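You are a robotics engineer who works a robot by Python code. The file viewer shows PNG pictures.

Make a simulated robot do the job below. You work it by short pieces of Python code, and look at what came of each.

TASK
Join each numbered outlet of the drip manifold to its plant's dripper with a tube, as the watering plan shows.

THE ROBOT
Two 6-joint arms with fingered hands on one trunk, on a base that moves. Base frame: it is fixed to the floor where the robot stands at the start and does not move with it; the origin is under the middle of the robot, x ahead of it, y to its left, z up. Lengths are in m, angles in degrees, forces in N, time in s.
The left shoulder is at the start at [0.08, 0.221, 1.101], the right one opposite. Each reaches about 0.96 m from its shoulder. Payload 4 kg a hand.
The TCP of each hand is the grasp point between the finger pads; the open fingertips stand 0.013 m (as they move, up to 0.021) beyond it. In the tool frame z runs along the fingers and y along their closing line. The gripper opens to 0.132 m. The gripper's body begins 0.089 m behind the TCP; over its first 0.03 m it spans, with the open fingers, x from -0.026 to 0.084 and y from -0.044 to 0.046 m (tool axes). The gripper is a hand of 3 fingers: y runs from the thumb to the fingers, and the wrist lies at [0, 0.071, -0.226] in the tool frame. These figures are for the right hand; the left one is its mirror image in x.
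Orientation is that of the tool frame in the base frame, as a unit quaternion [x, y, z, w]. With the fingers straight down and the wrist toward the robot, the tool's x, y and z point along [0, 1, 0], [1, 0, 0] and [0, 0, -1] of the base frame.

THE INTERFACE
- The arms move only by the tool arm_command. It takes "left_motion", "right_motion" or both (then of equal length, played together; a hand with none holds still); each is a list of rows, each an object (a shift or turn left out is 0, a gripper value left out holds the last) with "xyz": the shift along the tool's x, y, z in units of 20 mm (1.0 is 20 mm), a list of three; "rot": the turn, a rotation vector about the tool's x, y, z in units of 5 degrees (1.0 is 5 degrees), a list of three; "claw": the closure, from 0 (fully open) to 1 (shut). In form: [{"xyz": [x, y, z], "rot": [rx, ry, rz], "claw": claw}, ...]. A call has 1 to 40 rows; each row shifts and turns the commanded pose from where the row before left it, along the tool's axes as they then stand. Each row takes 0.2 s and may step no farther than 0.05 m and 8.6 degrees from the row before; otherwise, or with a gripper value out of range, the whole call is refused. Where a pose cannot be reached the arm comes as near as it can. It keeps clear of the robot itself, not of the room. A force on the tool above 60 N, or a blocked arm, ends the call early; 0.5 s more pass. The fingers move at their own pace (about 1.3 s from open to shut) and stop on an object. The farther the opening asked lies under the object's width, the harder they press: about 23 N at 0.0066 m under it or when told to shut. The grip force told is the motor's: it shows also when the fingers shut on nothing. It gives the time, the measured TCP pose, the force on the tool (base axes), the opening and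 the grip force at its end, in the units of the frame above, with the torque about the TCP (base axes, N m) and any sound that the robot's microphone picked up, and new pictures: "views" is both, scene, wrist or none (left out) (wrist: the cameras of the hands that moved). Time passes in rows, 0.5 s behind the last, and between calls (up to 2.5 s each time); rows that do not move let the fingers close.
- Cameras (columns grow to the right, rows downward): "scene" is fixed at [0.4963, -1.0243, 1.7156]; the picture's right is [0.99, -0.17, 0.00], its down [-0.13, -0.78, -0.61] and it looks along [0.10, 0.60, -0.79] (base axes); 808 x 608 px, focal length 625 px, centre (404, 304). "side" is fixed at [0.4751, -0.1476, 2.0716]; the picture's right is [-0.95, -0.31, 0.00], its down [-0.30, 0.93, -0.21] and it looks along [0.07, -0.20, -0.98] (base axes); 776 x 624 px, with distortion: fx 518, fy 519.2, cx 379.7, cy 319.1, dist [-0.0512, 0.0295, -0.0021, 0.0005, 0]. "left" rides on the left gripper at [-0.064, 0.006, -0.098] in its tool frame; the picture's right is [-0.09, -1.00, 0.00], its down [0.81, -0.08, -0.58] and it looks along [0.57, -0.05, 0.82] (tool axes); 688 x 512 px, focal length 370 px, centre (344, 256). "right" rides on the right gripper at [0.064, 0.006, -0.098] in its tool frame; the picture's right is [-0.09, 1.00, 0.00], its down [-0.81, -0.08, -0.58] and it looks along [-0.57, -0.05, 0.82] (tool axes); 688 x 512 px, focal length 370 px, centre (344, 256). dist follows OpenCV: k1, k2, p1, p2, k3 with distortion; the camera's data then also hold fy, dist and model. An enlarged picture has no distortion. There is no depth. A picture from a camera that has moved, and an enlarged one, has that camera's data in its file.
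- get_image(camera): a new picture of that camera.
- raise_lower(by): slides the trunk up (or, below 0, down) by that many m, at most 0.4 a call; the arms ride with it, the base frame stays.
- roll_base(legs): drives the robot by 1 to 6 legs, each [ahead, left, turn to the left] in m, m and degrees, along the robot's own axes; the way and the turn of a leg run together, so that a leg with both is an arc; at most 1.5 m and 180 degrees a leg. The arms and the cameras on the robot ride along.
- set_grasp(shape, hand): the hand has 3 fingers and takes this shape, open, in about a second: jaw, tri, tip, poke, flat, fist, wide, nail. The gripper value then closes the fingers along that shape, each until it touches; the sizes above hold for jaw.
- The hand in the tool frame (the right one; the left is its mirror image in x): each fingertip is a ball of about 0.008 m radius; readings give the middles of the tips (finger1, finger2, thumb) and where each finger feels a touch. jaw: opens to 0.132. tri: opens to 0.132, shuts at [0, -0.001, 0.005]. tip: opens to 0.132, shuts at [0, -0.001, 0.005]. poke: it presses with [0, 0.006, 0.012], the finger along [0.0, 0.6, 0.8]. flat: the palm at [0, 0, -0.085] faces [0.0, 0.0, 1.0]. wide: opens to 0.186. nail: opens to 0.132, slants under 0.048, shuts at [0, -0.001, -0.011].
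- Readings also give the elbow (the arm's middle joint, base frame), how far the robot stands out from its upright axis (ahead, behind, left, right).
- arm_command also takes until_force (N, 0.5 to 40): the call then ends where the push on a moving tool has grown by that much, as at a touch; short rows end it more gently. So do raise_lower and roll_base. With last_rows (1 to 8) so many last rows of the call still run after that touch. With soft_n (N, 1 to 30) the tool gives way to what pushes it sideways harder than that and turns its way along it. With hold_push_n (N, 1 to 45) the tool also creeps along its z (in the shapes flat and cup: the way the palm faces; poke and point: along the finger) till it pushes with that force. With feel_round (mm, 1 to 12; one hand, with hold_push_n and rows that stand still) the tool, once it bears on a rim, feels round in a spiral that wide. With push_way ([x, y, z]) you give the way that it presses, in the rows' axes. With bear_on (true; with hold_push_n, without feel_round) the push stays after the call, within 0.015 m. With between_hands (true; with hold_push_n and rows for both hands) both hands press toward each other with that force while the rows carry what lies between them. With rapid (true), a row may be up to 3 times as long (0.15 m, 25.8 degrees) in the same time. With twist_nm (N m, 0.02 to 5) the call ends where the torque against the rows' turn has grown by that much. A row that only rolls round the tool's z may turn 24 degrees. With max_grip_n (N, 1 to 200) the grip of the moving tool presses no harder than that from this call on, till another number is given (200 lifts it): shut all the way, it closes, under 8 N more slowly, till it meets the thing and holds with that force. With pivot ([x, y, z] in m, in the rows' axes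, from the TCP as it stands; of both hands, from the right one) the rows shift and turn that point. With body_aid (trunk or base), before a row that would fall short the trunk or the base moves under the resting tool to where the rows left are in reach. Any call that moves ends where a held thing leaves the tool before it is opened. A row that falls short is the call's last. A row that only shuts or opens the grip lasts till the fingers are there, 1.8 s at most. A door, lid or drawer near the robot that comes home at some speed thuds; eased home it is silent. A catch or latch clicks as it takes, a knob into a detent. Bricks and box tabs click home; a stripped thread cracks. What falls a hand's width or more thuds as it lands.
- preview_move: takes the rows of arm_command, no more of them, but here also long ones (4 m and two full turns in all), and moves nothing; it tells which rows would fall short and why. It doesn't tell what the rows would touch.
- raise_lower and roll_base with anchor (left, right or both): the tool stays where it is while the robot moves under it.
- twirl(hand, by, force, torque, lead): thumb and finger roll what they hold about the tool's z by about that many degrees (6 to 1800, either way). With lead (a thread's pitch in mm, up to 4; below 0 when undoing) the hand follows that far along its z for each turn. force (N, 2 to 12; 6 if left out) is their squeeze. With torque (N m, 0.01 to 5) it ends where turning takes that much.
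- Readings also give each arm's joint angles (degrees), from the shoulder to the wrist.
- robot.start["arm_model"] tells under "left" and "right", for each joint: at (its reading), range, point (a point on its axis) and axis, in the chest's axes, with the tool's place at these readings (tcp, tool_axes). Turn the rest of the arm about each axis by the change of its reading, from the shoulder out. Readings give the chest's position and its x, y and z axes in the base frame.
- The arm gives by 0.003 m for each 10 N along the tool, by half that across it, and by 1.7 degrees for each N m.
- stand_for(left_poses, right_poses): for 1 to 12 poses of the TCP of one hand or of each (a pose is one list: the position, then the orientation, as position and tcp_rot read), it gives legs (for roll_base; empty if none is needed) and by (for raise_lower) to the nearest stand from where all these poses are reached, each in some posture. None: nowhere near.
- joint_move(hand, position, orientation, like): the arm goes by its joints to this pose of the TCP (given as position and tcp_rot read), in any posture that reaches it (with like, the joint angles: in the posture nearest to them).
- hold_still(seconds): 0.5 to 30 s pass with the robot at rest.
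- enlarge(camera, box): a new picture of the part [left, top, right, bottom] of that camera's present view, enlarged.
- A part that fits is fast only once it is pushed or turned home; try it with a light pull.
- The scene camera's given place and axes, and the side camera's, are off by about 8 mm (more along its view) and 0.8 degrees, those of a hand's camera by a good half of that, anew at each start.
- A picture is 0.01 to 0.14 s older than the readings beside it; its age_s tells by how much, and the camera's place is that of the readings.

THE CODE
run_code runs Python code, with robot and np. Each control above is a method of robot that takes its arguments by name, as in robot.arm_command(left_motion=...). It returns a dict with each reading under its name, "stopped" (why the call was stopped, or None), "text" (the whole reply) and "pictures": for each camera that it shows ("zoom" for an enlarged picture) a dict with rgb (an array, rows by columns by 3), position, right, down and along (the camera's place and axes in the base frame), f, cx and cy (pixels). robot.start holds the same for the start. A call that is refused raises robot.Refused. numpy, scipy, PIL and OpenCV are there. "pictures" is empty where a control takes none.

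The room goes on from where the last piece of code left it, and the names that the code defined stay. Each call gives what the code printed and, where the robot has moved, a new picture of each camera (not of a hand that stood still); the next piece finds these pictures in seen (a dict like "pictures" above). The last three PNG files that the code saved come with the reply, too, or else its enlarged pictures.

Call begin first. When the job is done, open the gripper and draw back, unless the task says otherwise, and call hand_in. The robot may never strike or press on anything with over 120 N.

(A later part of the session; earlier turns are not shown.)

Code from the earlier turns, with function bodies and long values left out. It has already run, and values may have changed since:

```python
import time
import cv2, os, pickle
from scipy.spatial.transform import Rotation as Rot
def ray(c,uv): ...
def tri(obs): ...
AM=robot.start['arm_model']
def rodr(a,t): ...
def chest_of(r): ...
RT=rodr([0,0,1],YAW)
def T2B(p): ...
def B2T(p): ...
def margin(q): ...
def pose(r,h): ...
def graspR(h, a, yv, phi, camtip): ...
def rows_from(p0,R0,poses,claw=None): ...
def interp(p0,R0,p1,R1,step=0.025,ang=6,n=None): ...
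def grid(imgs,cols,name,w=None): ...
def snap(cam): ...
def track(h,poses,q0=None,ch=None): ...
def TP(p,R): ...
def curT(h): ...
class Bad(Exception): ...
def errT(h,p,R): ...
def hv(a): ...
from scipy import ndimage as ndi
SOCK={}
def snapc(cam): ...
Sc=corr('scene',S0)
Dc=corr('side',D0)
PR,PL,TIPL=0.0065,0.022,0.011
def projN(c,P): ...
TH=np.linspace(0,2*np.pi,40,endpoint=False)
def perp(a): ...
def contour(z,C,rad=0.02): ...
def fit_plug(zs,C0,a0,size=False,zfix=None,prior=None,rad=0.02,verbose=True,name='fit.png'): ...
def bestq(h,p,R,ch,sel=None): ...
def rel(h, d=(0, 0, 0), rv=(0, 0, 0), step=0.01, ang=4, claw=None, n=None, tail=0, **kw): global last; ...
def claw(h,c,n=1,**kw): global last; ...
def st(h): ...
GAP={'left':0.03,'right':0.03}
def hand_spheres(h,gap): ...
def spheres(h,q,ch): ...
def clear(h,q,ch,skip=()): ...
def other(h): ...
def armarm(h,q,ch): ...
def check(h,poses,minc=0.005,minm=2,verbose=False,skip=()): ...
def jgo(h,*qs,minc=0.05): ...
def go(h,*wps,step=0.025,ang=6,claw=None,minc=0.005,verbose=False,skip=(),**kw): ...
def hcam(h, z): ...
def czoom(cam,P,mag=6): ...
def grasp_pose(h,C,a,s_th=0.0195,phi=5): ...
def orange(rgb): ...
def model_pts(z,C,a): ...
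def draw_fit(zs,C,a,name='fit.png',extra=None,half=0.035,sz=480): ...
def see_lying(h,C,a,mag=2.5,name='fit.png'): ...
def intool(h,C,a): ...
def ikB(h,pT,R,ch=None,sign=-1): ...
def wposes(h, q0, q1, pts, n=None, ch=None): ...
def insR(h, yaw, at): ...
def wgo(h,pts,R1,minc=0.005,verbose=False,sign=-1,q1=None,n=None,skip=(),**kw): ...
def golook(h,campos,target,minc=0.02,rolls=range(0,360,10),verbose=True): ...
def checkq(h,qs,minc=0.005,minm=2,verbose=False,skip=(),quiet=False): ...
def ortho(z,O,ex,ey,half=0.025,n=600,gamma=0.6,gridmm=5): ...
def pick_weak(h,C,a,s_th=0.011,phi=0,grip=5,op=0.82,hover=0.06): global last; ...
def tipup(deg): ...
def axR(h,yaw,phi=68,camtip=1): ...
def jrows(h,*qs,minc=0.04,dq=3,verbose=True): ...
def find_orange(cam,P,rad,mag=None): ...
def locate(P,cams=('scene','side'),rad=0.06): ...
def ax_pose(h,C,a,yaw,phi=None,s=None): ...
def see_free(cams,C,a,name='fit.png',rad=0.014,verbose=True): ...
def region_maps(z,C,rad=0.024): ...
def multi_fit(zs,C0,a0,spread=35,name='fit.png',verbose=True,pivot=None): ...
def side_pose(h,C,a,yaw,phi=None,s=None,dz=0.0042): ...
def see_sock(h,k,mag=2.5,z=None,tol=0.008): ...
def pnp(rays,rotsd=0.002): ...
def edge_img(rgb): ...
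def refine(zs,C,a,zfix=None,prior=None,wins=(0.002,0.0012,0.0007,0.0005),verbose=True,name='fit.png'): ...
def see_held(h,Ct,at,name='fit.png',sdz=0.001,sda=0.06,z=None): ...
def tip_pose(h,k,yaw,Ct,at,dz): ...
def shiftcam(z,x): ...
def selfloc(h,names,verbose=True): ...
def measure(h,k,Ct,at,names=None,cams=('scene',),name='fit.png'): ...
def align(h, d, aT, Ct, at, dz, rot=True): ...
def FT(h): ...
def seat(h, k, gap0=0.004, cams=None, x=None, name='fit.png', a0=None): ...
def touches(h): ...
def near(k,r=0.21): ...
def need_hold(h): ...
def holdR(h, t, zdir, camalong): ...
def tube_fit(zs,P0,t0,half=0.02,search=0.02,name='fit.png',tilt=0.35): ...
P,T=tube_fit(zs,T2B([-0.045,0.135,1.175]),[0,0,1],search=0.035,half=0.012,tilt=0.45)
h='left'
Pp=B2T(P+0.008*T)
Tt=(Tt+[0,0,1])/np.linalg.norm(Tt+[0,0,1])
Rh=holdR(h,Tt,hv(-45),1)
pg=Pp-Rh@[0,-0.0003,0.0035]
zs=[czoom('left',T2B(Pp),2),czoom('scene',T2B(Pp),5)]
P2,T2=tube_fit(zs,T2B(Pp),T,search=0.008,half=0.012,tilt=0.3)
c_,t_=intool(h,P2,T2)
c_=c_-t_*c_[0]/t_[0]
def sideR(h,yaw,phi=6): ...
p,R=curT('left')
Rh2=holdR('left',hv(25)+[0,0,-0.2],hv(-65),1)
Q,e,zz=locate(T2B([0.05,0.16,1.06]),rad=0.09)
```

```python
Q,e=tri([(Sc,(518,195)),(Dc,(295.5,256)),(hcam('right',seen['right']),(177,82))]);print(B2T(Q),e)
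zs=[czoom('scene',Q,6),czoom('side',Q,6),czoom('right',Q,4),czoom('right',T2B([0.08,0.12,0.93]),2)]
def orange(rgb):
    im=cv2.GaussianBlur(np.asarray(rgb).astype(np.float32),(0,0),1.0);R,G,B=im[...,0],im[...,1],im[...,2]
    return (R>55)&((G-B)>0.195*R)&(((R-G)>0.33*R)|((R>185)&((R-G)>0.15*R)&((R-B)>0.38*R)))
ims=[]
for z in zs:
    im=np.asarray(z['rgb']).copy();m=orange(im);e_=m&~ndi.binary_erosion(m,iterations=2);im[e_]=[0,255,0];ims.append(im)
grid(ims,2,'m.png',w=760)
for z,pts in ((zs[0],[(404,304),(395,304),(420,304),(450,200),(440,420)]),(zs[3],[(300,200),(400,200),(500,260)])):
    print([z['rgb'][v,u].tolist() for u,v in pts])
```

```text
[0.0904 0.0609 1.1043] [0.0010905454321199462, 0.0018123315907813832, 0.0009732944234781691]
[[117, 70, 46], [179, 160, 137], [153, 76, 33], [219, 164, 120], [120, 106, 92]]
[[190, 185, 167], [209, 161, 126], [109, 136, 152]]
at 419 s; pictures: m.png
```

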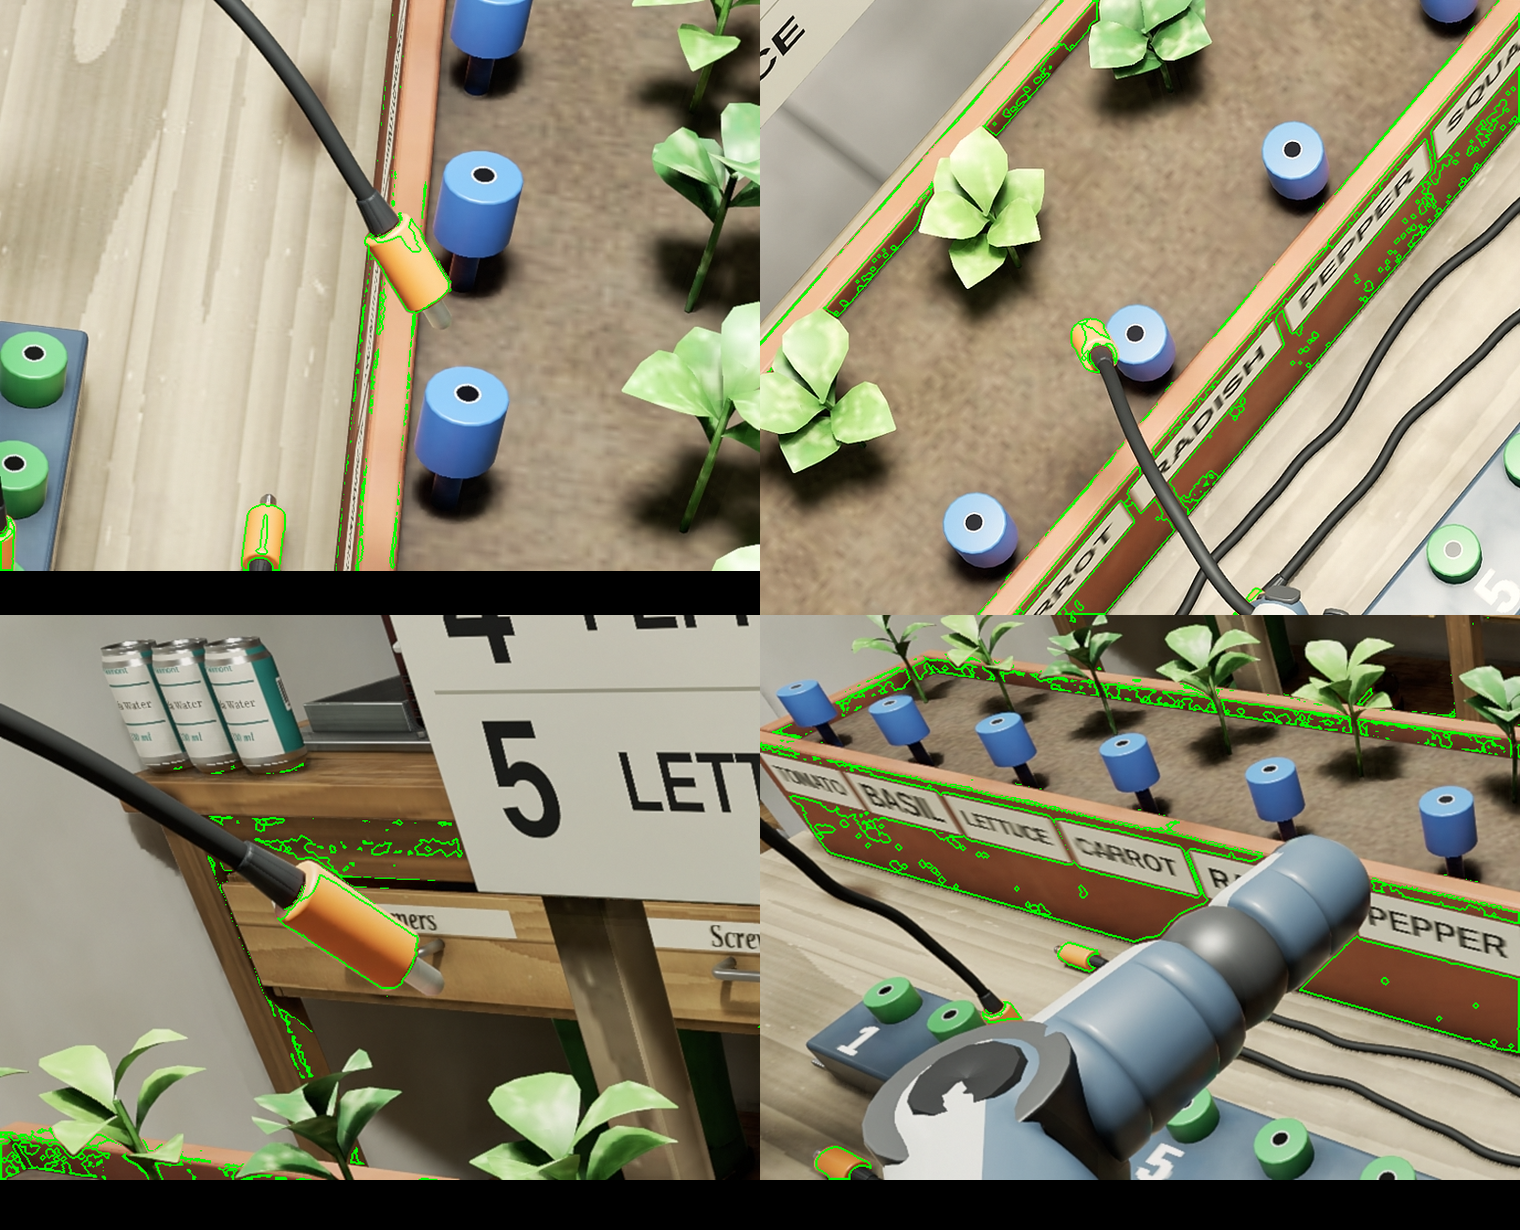

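```python
def orange(rgb):
    im=cv2.GaussianBlur(np.asarray(rgb).astype(np.float32),(0,0),1.0);R,G,B=im[...,0],im[...,1],im[...,2]
    t=np.clip((R-150)/90,0,1)
    return (R>60)&(B<(0.26+0.27*t)*R)&(G<(0.58+0.25*t)*R)&(G>0.25*R)
def sph(az,el): return np.array([np.cos(np.radians(el))*np.cos(np.radians(az)),np.cos(np.radians(el))*np.sin(np.radians(az)),np.sin(np.radians(el))])
def blob_axis(zs,C):
    # axis from the blobs' long directions in two or more views
    N=[]
    for z in zs:
        c=contour(z,C,0.014)
        if c is None: continue
        pts=c[0];m=pts.mean(0);w,V=np.linalg.eigh(np.cov(pts.T));d=V[:,1]
        n=np.cross(ray(z,m)[1],ray(z,m+10*d)[1]);N.append(n/np.linalg.norm(n)*(np.sqrt(w[1]/w[0])-1))
    a=np.linalg.svd(np.array(N))[2][-1];return a if a[2]<0 else -a
def see_free(cams,C,a,name='fit.png',rad=0.014,verbose=True,sda=0.3,maxd=0.012,mininl=30):
    zs=[czoom(c,C,(2.5 if np.linalg.norm(C-snapc(c)['position'])<0.2 else 4) if c in AM else 6) for c in cams]
    def prior(Cc,aa): return np.r_[(aa-a)/sda,(Cc-C)/0.006]
    C1,a1=fit_plug(zs,C,a,prior=prior,name=None,verbose=False,rad=rad)
    C1,a1=refine(zs,C1,a1,prior=lambda c_,a_:0.3*prior(c_,a_),name=name,verbose=verbose)
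    if np.linalg.norm(C1-C)>maxd or max(refine.inl)<mininl: raise Bad('doubtful plug fit')
    return C1,a1
a=blob_axis(zs[:3],Q);print(RT.T@a)
C,a=see_free(['scene','side'],Q,a)
p,R=curT('left');R2=rodr([0,0,1],np.radians(20))@rodr(R[:,2],np.radians(-40))@R
go('left',([-0.04,0.135,1.16],R2),step=0.005,ang=3,verbose=True);st('left')
```

```text
[ 0.6757 -0.1737 -0.7164]
refined C [0.0931 0.0602 1.1066] a [ 0.733 -0.475 -0.488] inl [9, 0]
Traceback (most recent call last):
  File "code68", line 24, in <module>
    C,a=see_free(['scene','side'],Q,a)
        ~~~~~~~~^^^^^^^^^^^^^^^^^^^^^^
  File "code68", line 21, in see_free
    if np.linalg.norm(C1-C)>maxd or max(refine.inl)<mininl: raise Bad('doubtful plug fit')
                                                            ^^^^^^^^^^^^^^^^^^^^^^^^^^^^^^
Bad: doubtful plug fit
at 419 s; pictures: fit.png
```

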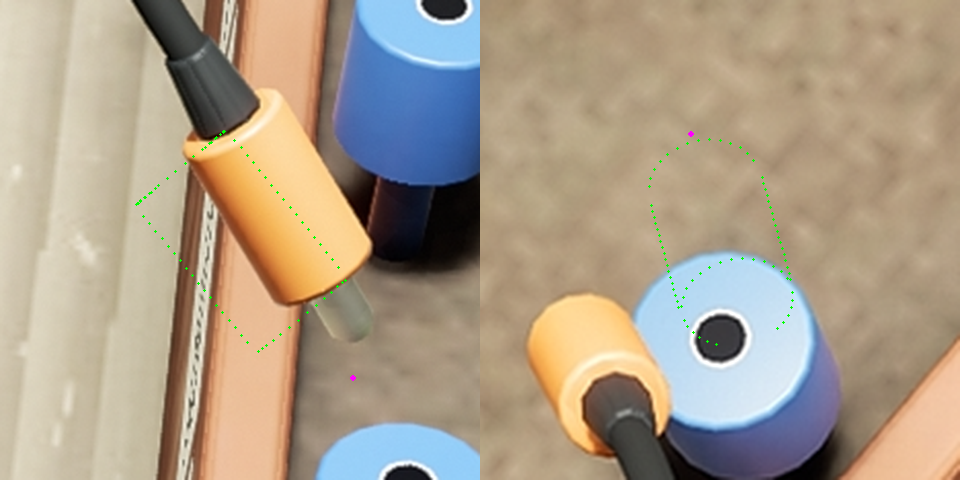

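```python
from scipy.optimize import minimize
def plug_like(rgb):
    im=cv2.GaussianBlur(np.asarray(rgb).astype(np.float32),(0,0),1.0);R,G,B=im[...,0]+1,im[...,1],im[...,2]
    t=np.clip((R-150)/90,0,1);sg=lambda x:1/(1+np.exp(-np.clip(x,-20,20)))
    L=sg(((0.27+0.27*t)-B/R)/0.03)*sg(((0.60+0.24*t)-G/R)/0.025)*sg((R-55)/8)
    occl=sg((62-im.max(2))/6)
    occl=np.maximum(occl,sg((B-R-6)/4)*sg((190-im.max(2))/10))
    return L,occl
class Scorer:
    def __init__(s,zs,C0,half=0.05,res=3000):
        s.d=[]
        for z in zs:
            L,oc=plug_like(z['rgb']);pxm=z['f']/np.linalg.norm(C0-z['position']);sc=min(1,res/pxm)
            L=cv2.resize(L,None,fx=sc,fy=sc,interpolation=cv2.INTER_AREA);oc=cv2.resize(oc,None,fx=sc,fy=sc,interpolation=cv2.INTER_AREA)
            s.d.append((z,L,oc,sc,pxm*sc))
        s.ring=np.c_[np.cos(TH[::2]),np.sin(TH[::2])]
    def __call__(s,C,a):
        u,v=perp(a);r=np.outer(s.ring[:,0],u)+np.outer(s.ring[:,1],v);t=0;s.per=[]
        for z,L,oc,sc,pm in s.d:
            hs=[cv2.convexHull(((projN(z,np.vstack([C+a*(PL/2+g)+(PR+g)*r,C-a*(PL/2+g)+(PR+g)*r]))*sc-0.5)*16).astype(np.int32)) for g in (0,0.0022)]
            x,y,w,hh=cv2.boundingRect(hs[1]//16);x=max(x-1,0);y=max(y-1,0);l=L[y:y+hh+3,x:x+w+3]
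            if l.size==0: s.per.append(0);continue
            o=oc[y:y+hh+3,x:x+w+3];M=[]
            for H_ in hs:
                m=np.zeros(l.shape,np.uint8);cv2.fillConvexPoly(m,H_-np.array([x*16,y*16]),255,cv2.LINE_AA,4);M.append(m/255.)
            sc_=((M[0]*(l-0.45*(1-l)*(1-o)-0.04*o)).sum()-((M[1]-M[0])*l).sum()*0.9)/pm**2/3e-4
            t+=sc_;s.per.append(round(float(sc_),2))
        return t
def find_plug(zs,C0,a0,sdc=0.006,sda=0.3,name='fit.png',verbose=True,starts=7,seed=0,prior=None):
    S=Scorer(zs,C0);a0=np.array(a0,float)/np.linalg.norm(a0);u,v=perp(a0);rng=np.random.default_rng(seed)
    def unp(x):
        a=a0+x[3]*0.06*u+x[4]*0.06*v;return C0+x[:3]*0.001,a/np.linalg.norm(a)
    def cost(x):
        C,a=unp(x);return -S(C,a)+0.012*(((x[:3]*0.001/sdc)**2).sum()+((x[3:]*0.06/sda)**2).sum())+(0.012*(prior(C,a)**2).sum() if prior else 0)
    X=rng.normal(size=(250,5))*np.r_[[sdc*1000]*3,[sda/0.06]*2]*0.8;X[0]=0
    f=np.array([cost(x) for x in X]);c=[]
    for i in np.argsort(f)[:starts]:
        r=minimize(cost,X[i],method='Nelder-Mead',options=dict(initial_simplex=np.vstack([X[i],X[i]+2*np.eye(5)]),maxfev=300,xatol=0.1,fatol=0.002));c.append((r.fun,r.x))
    c.sort(key=lambda t:t[0]);best=None
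    pr=lambda C,a:np.r_[(C-C0)/sdc*0.5,(a-a0)/sda*0.5,prior(C,a) if prior else []]
    for f_,x in c[:3]:
        C,a=refine(zs,*unp(x),prior=pr,name=None,verbose=False,wins=(0.0012,0.0008,0.0005,0.0005));s=sum(refine.inl)+20*S(C,a)
        if best is None or s>best[0]: best=(s,C,a,refine.inl,S.per)
    _,C,a,inl,per=best;refine.inl=inl;find_plug.per=per
    if name: draw_fit(zs,C,a,name,half=0.028)
    if verbose: print('plug C',np.round(B2T(C),4),'a',np.round(RT.T@a,3),'inl',inl,per)
    return C,a
def locate(P,cams=('scene','side'),rad=0.06):
    r=[find_orange(c,P,rad) for c in cams];best=None
    for a_ in r[0][1]:
        for b_ in r[1][1]:
            Q,e=tri([(r[0][0],a_),(r[1][0],b_)]);sc=e[0]*8+np.linalg.norm(Q-P)*0.3
            if best is None or sc<best[0]: best=(sc,Q,e[0])
    if best is None: raise Bad('not located')
    return best[1],best[2],[x[0] for x in r]
t0=time.time()
for i in range(2):
    last=robot.hold_still(seconds=0.7)
    Q,e,zz=locate(Q,cams=('right','side'),rad=0.04);print(np.round(B2T(Q),4),e)
zs=[czoom('scene',Q,6),czoom('side',Q,6),czoom('right',Q,4)]
C,a=find_plug(zs,Q,RT@[0.6,-0.2,-0.75]);print(time.time()-t0)
```

```text
[0.1028 0.0842 1.0926] 0.0015583013667006906
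[0.1028 0.0854 1.0912] 0.0015975545361216223
plug C [0.0978 0.0825 1.0938] a [ 0.606 -0.229 -0.762] inl [47, 50, 36] [0.21, -0.1, 0.77]
12.00412917137146
at 420 s; pictures: scene, side, fit.png
```

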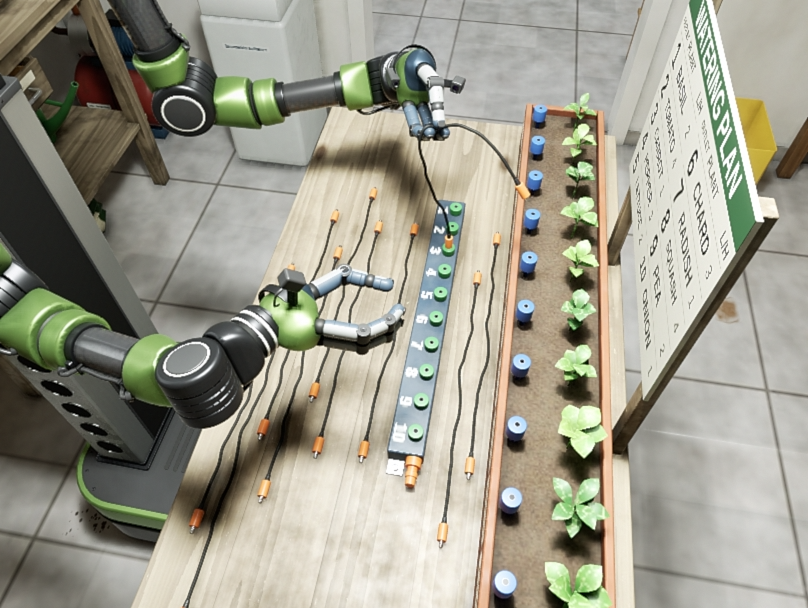

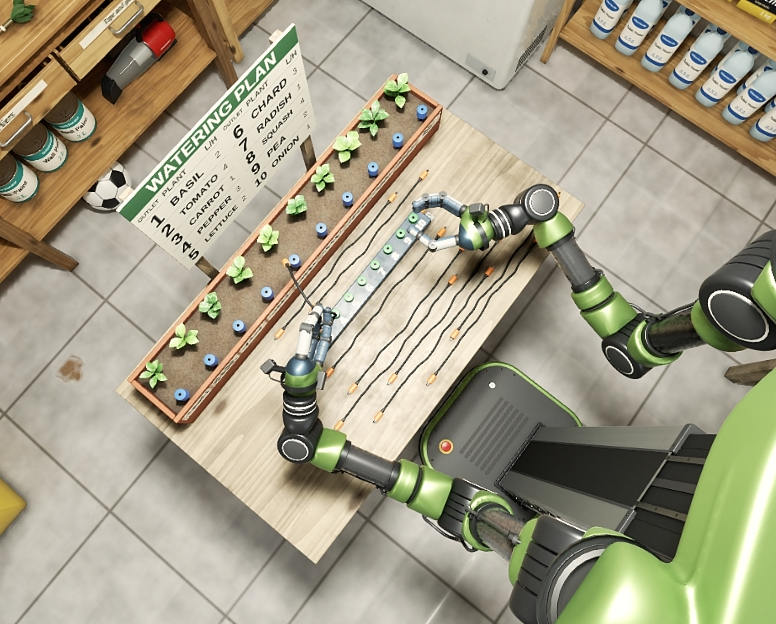

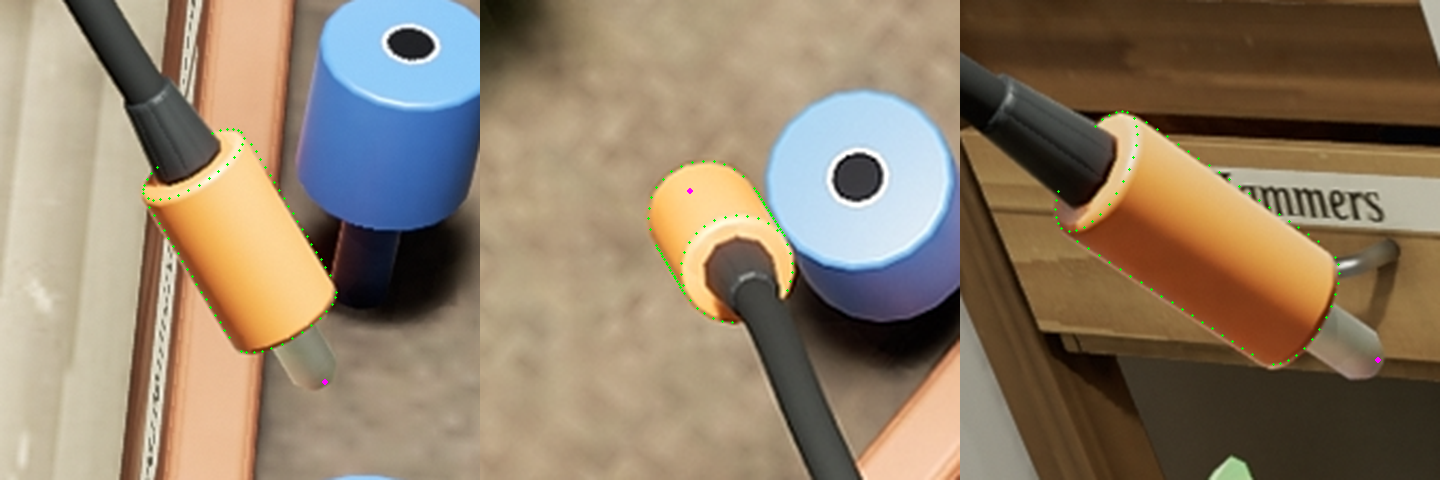

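```python
def plug_like(rgb):
    im=cv2.GaussianBlur(np.asarray(rgb).astype(np.float32),(0,0),1.0);R,G,B=im[...,0]+1,im[...,1],im[...,2]
    t=np.clip((R-150)/90,0,1);sg=lambda x:1/(1+np.exp(-np.clip(x,-20,20)))
    L=sg(((0.27+0.27*t)-B/R)/0.03)*sg(((0.60+0.24*t)-G/R)/0.025)*sg((R-55)/8)
    L=np.maximum(L,sg((R-236)/3)*sg((R-B-80)/6)*sg((R-G-26)/4)*sg((G-B-40)/4))
    occl=np.maximum(sg((62-im.max(2))/6),sg((B-R-6)/4)*sg((190-im.max(2))/10))
    return L,occl
def orange(rgb): return plug_like(rgb)[0]>0.5
p,R=curT('left');R2=rodr([0,0,1],np.radians(15))@rodr(R[:,2],np.radians(-42))@R
go('left',([-0.035,0.14,1.17],R2),step=0.005,ang=3,verbose=True);st('left')
last=robot.hold_still(seconds=6)
Q,e,zz=locate(T2B([0.05,0.14,1.04]),cams=('scene','side'),rad=0.07);print(np.round(B2T(Q),4),e)
C,a=find_plug([czoom('scene',Q,6),czoom('side',Q,6)],Q,RT@[0.3,0,-0.95])
```

```text
left margin 32 clear (0.1451, 'fore1', 'table') arms (0.224, 'f0', 't1') dq 6 end [ 11. -10. 115. 110. -26. 139.]
left p [-0.0351  0.1403  1.1705] F [-0.1 -0.1  0. ] gap 0.0001 grip 6.0 tips [[-11.3, 5.6, 7.2], [11.7, 6.9, 6.0], [-0.5, -9.0, 5.1]] {'heard': 'pop'}
[0.081  0.1522 1.0534] 0.0007839365869749901
plug C [0.0789 0.1494 1.0579] a [ 0.445  0.065 -0.893] inl [55, 38] [0.64, 0.07]
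at 430 s; pictures: scene, left, side, fit.png
```

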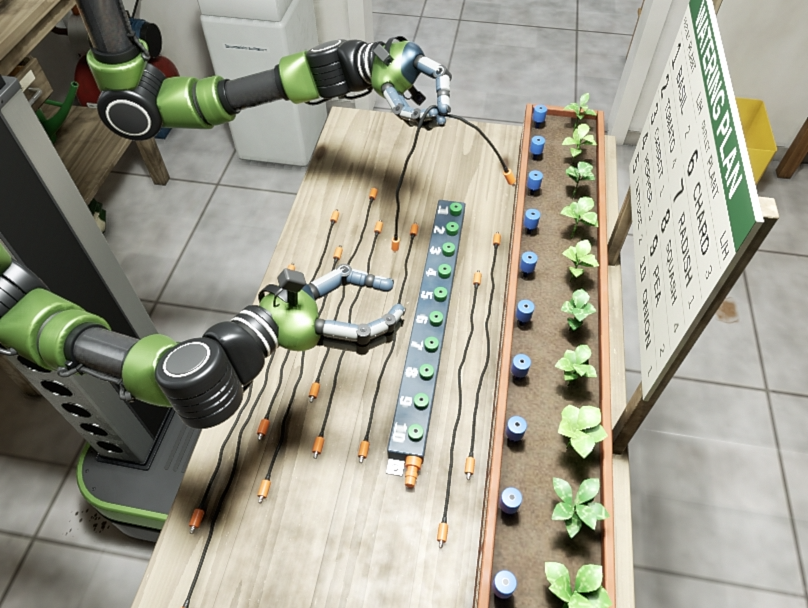

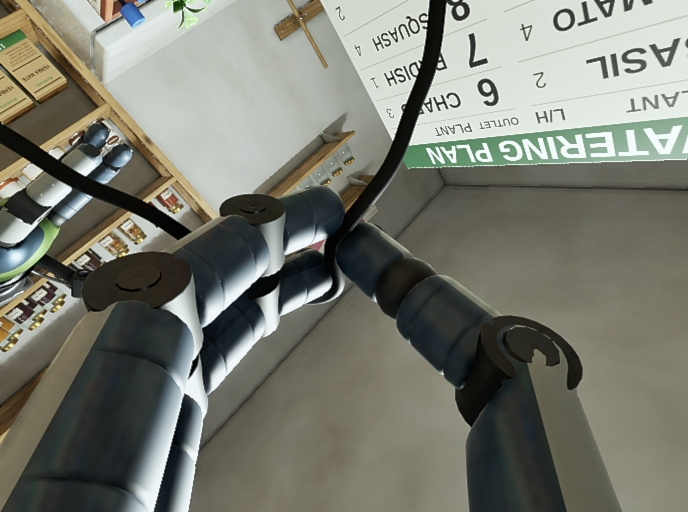

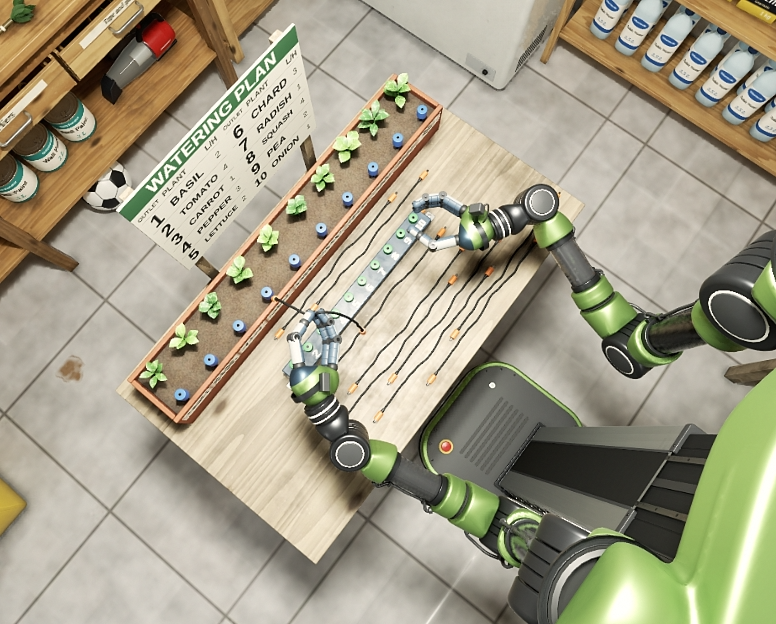

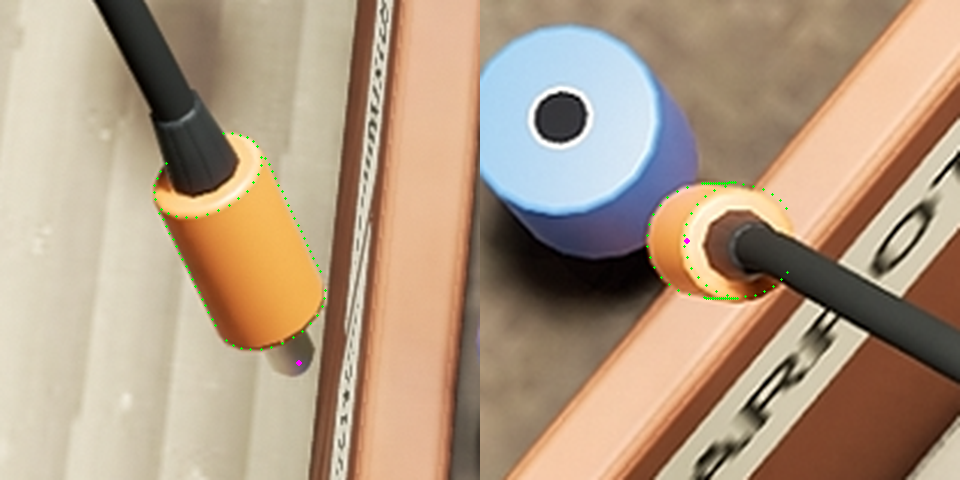

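```python
rel('left',[0.0,-0.02,0.04],step=0.004)
last=robot.hold_still(seconds=4)
Q,e,zz=locate(T2B([-0.085,0.08,0.97]),cams=('scene','side'),rad=0.05);print(np.round(B2T(Q),4),e)
C,a=find_plug([czoom('scene',Q,6),czoom('side',Q,6)],Q,RT@[0,0,-1])
for yaw in (10,20,30,40):
    pg,Rg,v=side_pose('right',C,a,yaw,phi=3);print(yaw,bestq('right',pg,Rg,chest_of(last)),bestq('right',[-0.006,0.128,0.924],sideR('right',yaw),chest_of(last)),bestq('right',[0.124,0.145,1.01],sideR('right',yaw),chest_of(last)))
```

```text
[-0.0883  0.0598  0.9836] 0.00014904144532982544
plug C [-0.0875  0.0584  0.9895] a [-0.062 -0.016 -0.998] inl [51, 58] [0.5, -0.02]
10 [([-36, -13, 101, -102, 15, -165], 7, 0.0907), ([-36, -13, 101, 78, -15, 15], 46, 0.0907)] [([-37, 8, 65, -49, 18, 140], 32, -0.0005), ([-37, 8, 65, 131, -18, -40], 33, -0.0005)] [([-30, 25, 56, -79, 21, 170], 2, 0.0066), ([-30, 25, 56, 101, -21, -10], 54, 0.0064)]
20 [([-28, -13, 100, -95, 33, -172], 0, 0.0894), ([-28, -13, 100, 85, -33, 8], 47, 0.0894)] [([-32, 8, 66, -70, 31, 158], 14, -0.0004), ([-32, 8, 66, 110, -31, -22], 54, -0.0005)] [([-26, 25, 55, -84, 35, 174], -2, 0.0051), ([-26, 25, 55, 96, -35, -6], 53, 0.0049)]
30 [([-21, -11, 98, -94, 51, -174], -2, 0.0881), ([-21, -11, 98, 86, -51, 6], 49, 0.0882)] [([-26, 9, 63, -79, 46, 164], 8, -0.0003), ([-26, 9, 63, 101, -46, -16], 61, -0.0004)] [([-22, 29, 50, -86, 49, 173], -1, 0.0032), ([-22, 29, 50, 94, -49, -7], 48, 0.003)]
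40 [([-14, -7, 95, -93, 67, -176], -4, 0.0865), ([-14, -7, 95, 87, -67, 4], 48, 0.0865)] [([-21, 13, 58, -84, 60, 165], 7, 0.0002), ([-21, 13, 58, 96, -60, -15], 55, 0.0001)] [([-18, 35, 40, -87, 63, 169], 3, 0.0022), ([-18, 35, 40, 93, -63, -11], 38, 0.002)]
at 436 s; pictures: scene, left, side, fit.png
```

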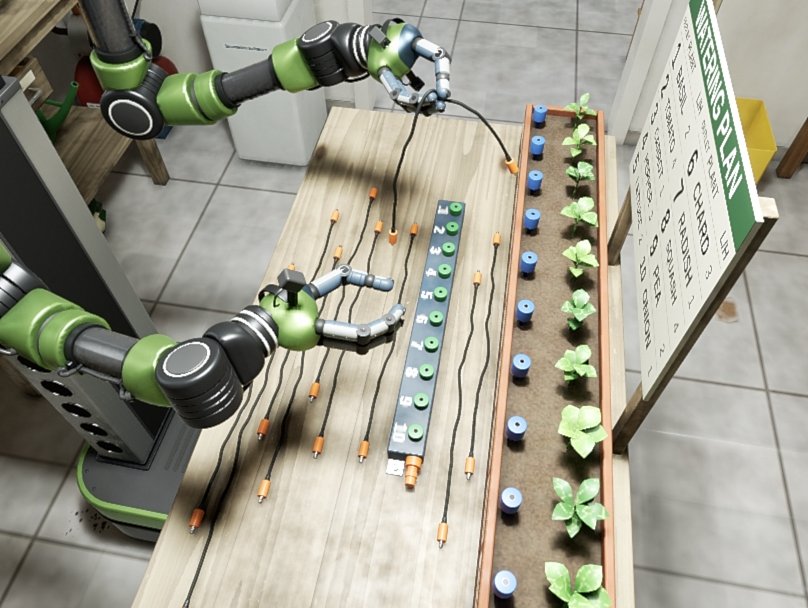

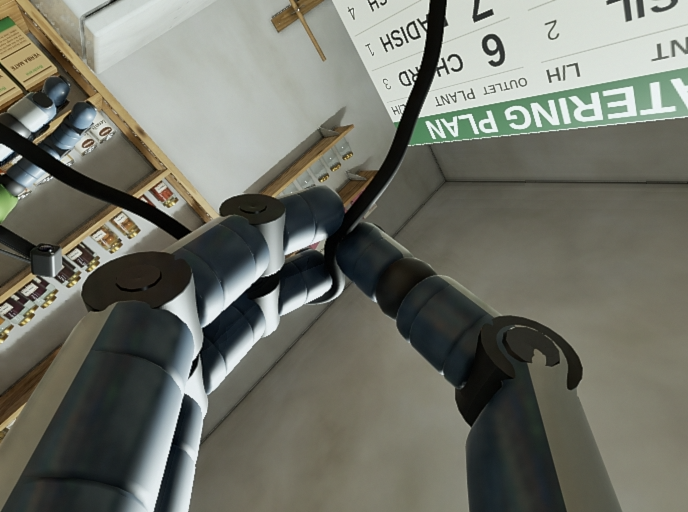

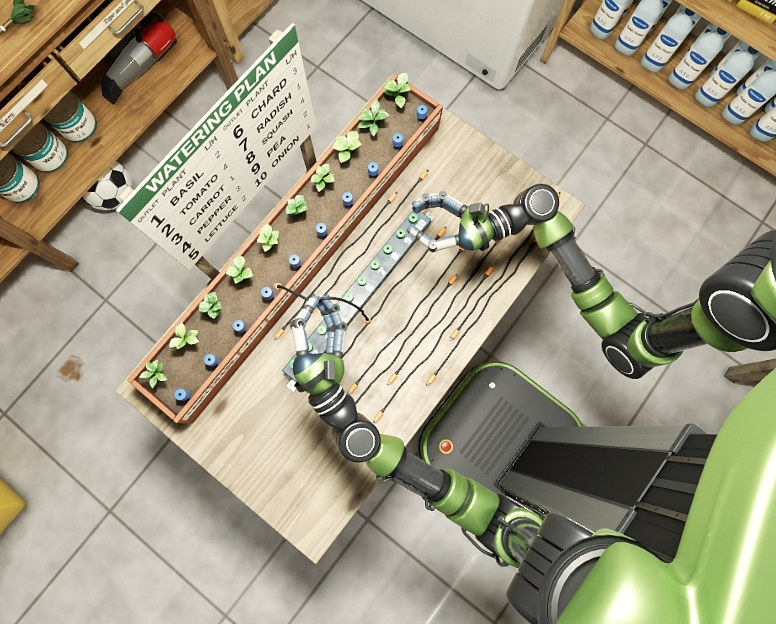

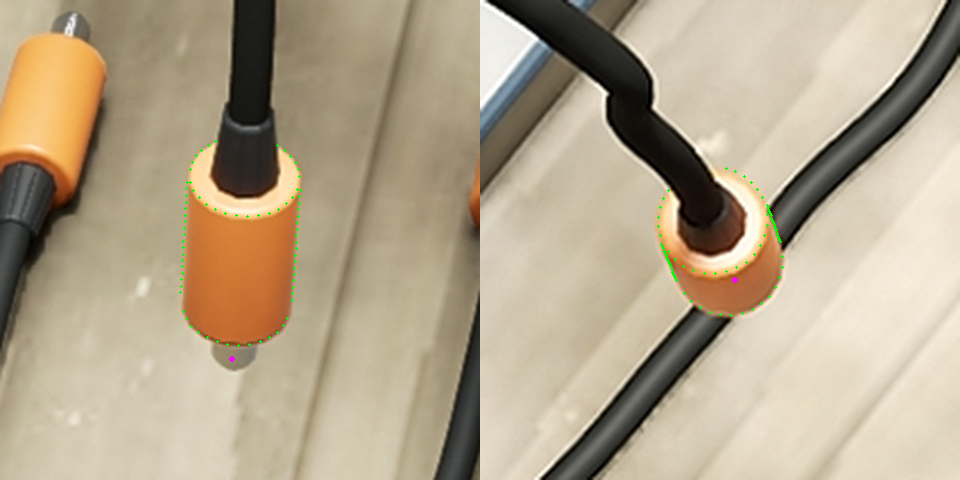

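```python
HELD={}
def setclaw(h,c,**kw):
    claw(h,c,**kw);GAP[h]=max(0.008,0.132*(1-c))
def wsee(h,C,a,sdc=0.004,sda=0.05,name='fit0.png',mininl=40,maxd=0.012,verbose=True):
    d=np.linalg.norm(C-snapc(h)['position'])
    C1,a1=find_plug([czoom(h,C,min(4,max(2.5,d/0.055)))],C,a,sdc=sdc,sda=sda,name=name,starts=4,verbose=verbose)
    if refine.inl[0]<mininl or np.linalg.norm(C1-C)>maxd: raise Bad('doubtful plug fit')
    return C1,a1
def take_side(h,C,a,yaw,phi=3,s=0.019,grip=10,via=(),standoff=0.06):
    if abs(last[h+'_finger_gap']-0.029)>0.004: setclaw(h,0.78,max_grip_n=200)
    GAP[h]=0.029
    pg,Rg,v=side_pose(h,C,a,yaw,phi,s)
    go(h,*[(np.array(p),Rg) for p in via],(pg-standoff*v,Rg),step=0.02,minc=0.008,verbose=True)
    go(h,(pg-0.03*v,Rg),step=0.012)
    C,a1=wsee(h,C,a);pg,Rg,v=side_pose(h,C,a,yaw,phi,s)
    go(h,(pg,Rg),step=0.008,ang=3,minc=0.002)
    for it in range(4):
        C,a1=wsee(h,C,a,sdc=0.002,maxd=0.006,verbose=False);pg,Rg,v=side_pose(h,C,a,yaw,phi,s);e,er=errT(h,pg,Rg);et=Rg.T@e
        print('offset in tool axes',np.round(et,1))
        if abs(et[0])<0.7 and abs(et[1])<1.2 and abs(et[2])<0.6 or it==3: break
        rel(h,-e/1000,step=0.003)
    Ct,at=intool(h,C,a)
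    claw(h,1.0,n=3,max_grip_n=grip);GAP[h]=0.008;st(h);need_hold(h)
    HELD[h]=held_fit(h,Ct,at,first=True)
def held_fit(h,Ct,at,first=False,name='fit.png',sdz=0.0008,sda=0.04):
    p,R=pose(last,h);at=at.copy();Ct=Ct.copy()
    if first: at[1]-=0.08;at/=np.linalg.norm(at)
    def prior(Cc,aa):
        c,b=R.T@(Cc-p),R.T@aa;return np.array([(c[2]-Ct[2])/sdz,(b[2]-at[2])/sda])
    C,a=find_plug([czoom(h,p+R@Ct,2.5)],p+R@Ct,R@at,sdc=0.002,sda=0.12,prior=prior,name=name,verbose=False,starts=4)
    c,b=intool(h,C,a);print('held C',np.round(c*1000,1),'a',np.round(b,3),'tip',np.round((c+b*0.02)*1000,1),refine.inl,find_plug.per)
    return c,b
h='right'
take_side(h,C,a,25,via=[[-0.16,-0.07,1.04]])
p,R=pose(last,h);draw_fit([czoom('scene',p,6),czoom('side',p,6)],p+R@HELD[h][0],R@HELD[h][1],'b.png');
```

```text
right margin 29 clear (0.0919, 'wrist', 'table') arms (0.179, 't2', 'wrist') dq 5 end [-24. -21. 107.  87. -42.   5.]
plug C [-0.0857  0.0592  0.9883] a [-0.067 -0.027 -0.997] inl [52] [0.66]
offset in tool axes [-1.   0.9 -0.2]
offset in tool axes [-0.1  0.6 -0.2]
right p [-0.0893  0.0559  0.9974] F [-0.6  0.1 -0.4] gap 0.0079 grip 10.3 tips [[11.9, 9.3, 4.7], [-12.0, 10.7, 4.7], [0.0, -14.0, 4.2]] {'right_touch': [[0.0109, 0.003, 0.0033], [-0.0113, 0.0055, 0.0049], [-0.0001, -0.008, 0.0031]]}
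held C [-8.7 -1.5  4.6] a [-0.997 -0.072  0.034] tip [-28.6  -2.9   5.3] [45] [0.53]
at 445 s; pictures: scene, right, side, fit0.png, fit.png, b.png
```

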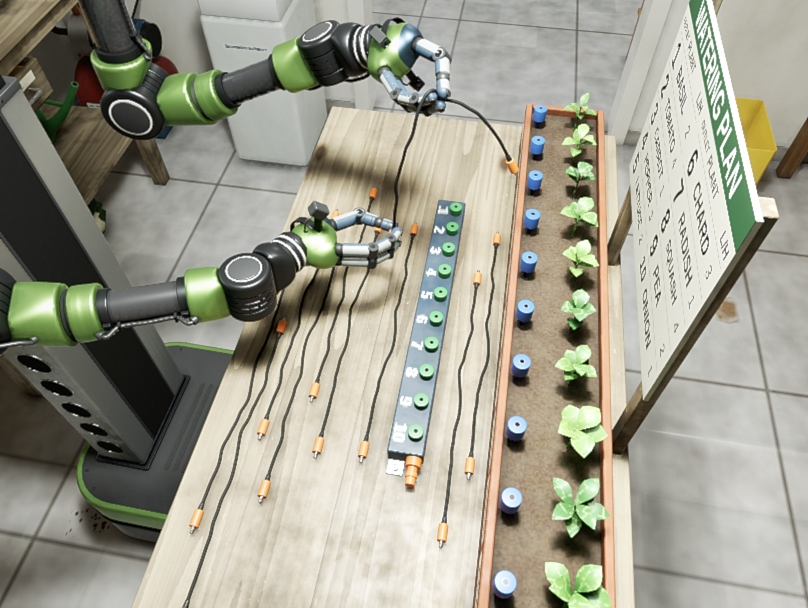

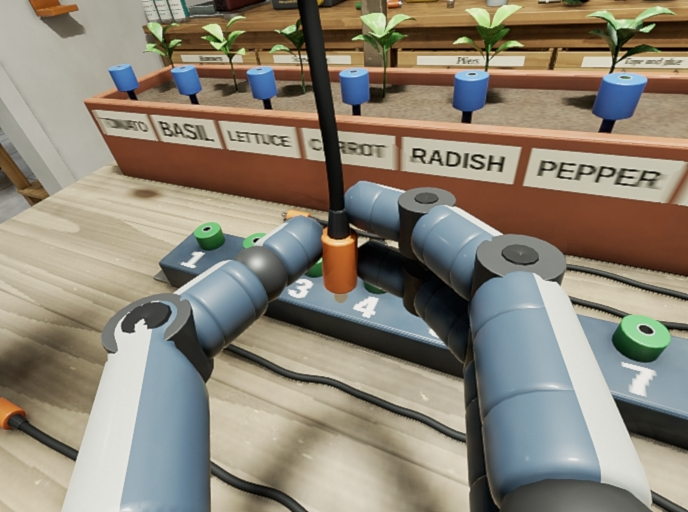

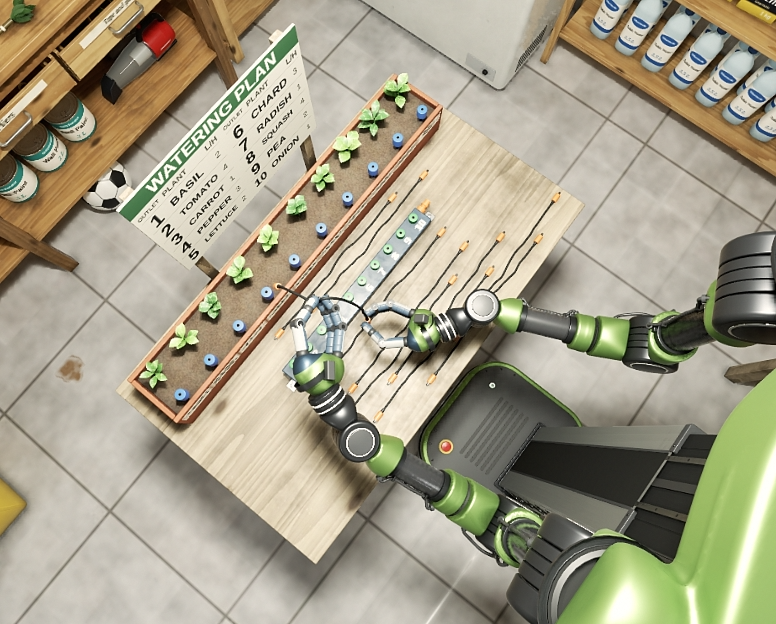

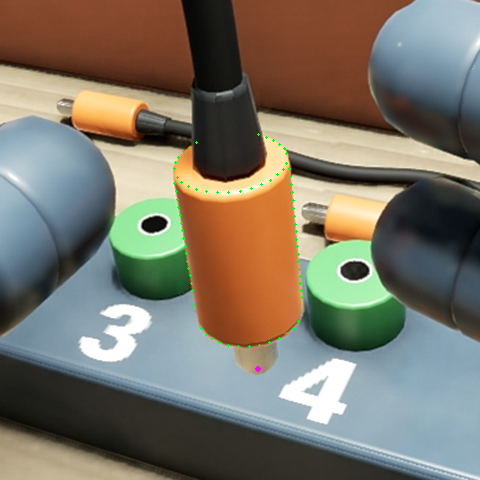

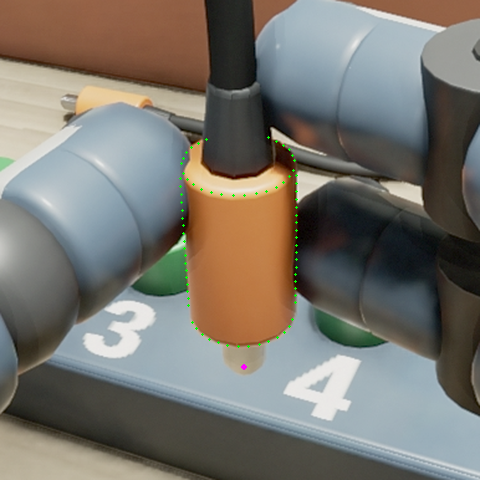

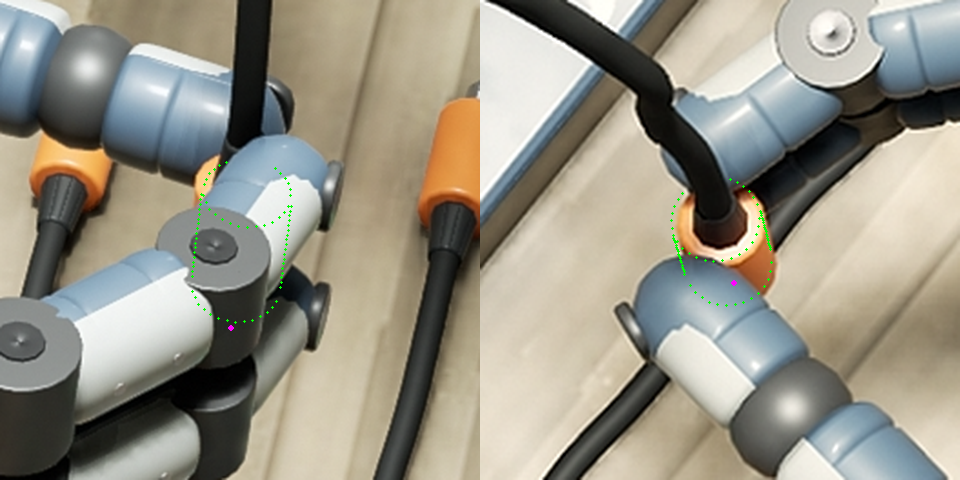

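```python
def go2(tg,step=0.008,ang=3,minc=0.003,verbose=False):
    global last
    P={h:pose(last,h) for h in tg};G={h:TP(*tg[h]) for h in tg}
    n=max(len(interp(*P[h],*G[h],step,ang)) for h in tg);ps={h:interp(*P[h],*G[h],n=n) for h in tg};Q={}
    ch=chest_of(last)
    for h in tg:
        Q[h]=track(h,ps[h])
        if Q[h] is None: raise Bad(h+' out of reach')
        m=min(margin(q) for q in Q[h]);c=min(clear(h,q,ch) for q in Q[h])
        if verbose: print(h,round(m),c,np.round(Q[h][-1]))
        if m<2 or c[0]<minc or np.abs(np.diff(Q[h],axis=0)).max(initial=0)>30: raise Bad('%s %s %s'%(h,m,c))
    d=9
    for ql,qr_ in zip(Q['left'],Q['right']):
        _,c1,r1=spheres('left',ql,ch);_,c2,r2=spheres('right',qr_,ch);d=min(d,(np.linalg.norm(c1[:,None]-c2[None],axis=2)-r1[:,None]-r2[None]).min())
    if verbose: print('arms',round(d,3))
    if d<0.018: raise Bad('arms %.3f'%d)
    rows={h+'_motion':rows_from(*P[h],ps[h]) for h in tg}
    for i in range(0,n,40):
        rr={k:v[i:i+40] for k,v in rows.items()};t=robot.preview_move(**rr)['text']
        if 'every row' not in t: raise Bad(t)
        last=robot.arm_command(**rr)
        if last['stopped'] or last.get('heard'): raise Bad('%s %s'%(last['stopped'],last.get('heard')))
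PLUGGED=set()
def aim(h,k,dz,tol=0.0005,its=4,refit=True,rot=True):
    for it in range(its):
        if refit and it in (0,2): HELD[h]=held_fit(h,*HELD[h])
        Ct,at=HELD[h]
        x,n=selfloc(h,[k]+[m for m in near(k,0.26) if m not in PLUGGED])
        p,R=pose(last,h);Rx=Rot.from_rotvec(x[3:]);cam=hcam(h,dict(f=1,cx=0,cy=0))['position']
        tip=cam+x[:3]+Rx.apply(p+R@(Ct+at*0.02)-cam);d=B2T(tip)-B2T(SOCK[k]);aT=RT.T@Rx.apply(R@at)
        print('tip-hole',np.round(d*1000,1),'tilt',np.round(np.degrees(aT[:2]),1))
        if np.abs(d[:2]).max()<tol and abs(d[2]-dz)<0.0015 and (not rot or np.abs(aT[:2]).max()<0.025): break
        if np.abs(d[:2]).max()>0.012: raise Bad('far off')
        if it<its-1: align(h,d,aT,Ct,at,dz,rot)
    draw_fit([shiftcam(czoom(h,tip,2.5),x)],tip-RT@aT*0.02,RT@aT,'fit.png',extra=[(SOCK[k],(255,255,0))],sz=600)
    return d
pg,Rg=tip_pose(h,'O3',25,*HELD[h],0.012)
Rl=curT('left')[1]
go2({'right':(pg+[0,0,0.015],Rg),'left':([-0.045,0.16,1.155],Rl)},verbose=True)
go2({'right':(pg,Rg),'left':([-0.045,0.16,1.13],Rl)},verbose=True);st(h)
d=aim(h,'O3',0.010)
```

```text
right 49 (0.0371, 'f0', 'outl') [-29.   6.  72.  99. -38. -16.]
left 20 (0.181, 'wrist', 'table') [ 15. -10. 113. 112. -31. 138.]
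arms 0.093
right 62 (0.0221, 'f0', 'outl') [-28.   7.  69. 102. -38. -20.]
left 34 (0.1568, 'wrist', 'table') [ 15. -11. 110. 119. -32. 130.]
arms 0.086
right p [-0.0085  0.1265  0.9446] F [-0.5  0.1  0.3] gap 0.008 grip 9.6 tips [[11.9, 9.3, 4.7], [-12.0, 10.7, 4.7], [-0.4, -13.3, 3.9]] {'right_touch': [[0.0105, 0.0036, 0.0023], [-0.0111, 0.0054, 0.0049], [-0.0012, -0.0075, 0.0031]]}
held C [-8.6 -0.9  4.7] a [-0.995 -0.098  0.033] tip [-28.5  -2.8   5.3] [34] [0.48]
selfloc ['O1', 'O5', 'D2', 'D3', 'D4', 'D5'] [-0.1  0.6  0. ] [-0.11 -0.08 -0.03]
tip-hole [-0.6  0.4 11.3] tilt [-0.6  1.3]
selfloc ['O1', 'O5', 'D3', 'D4', 'D5'] [-0.5  0.1  0.3] [ 0.08  0.07 -0.04]
tip-hole [-0.2  0.3 10.2] tilt [-0.   0.6]
at 451 s; pictures: scene, right, left, side, fit.png
```

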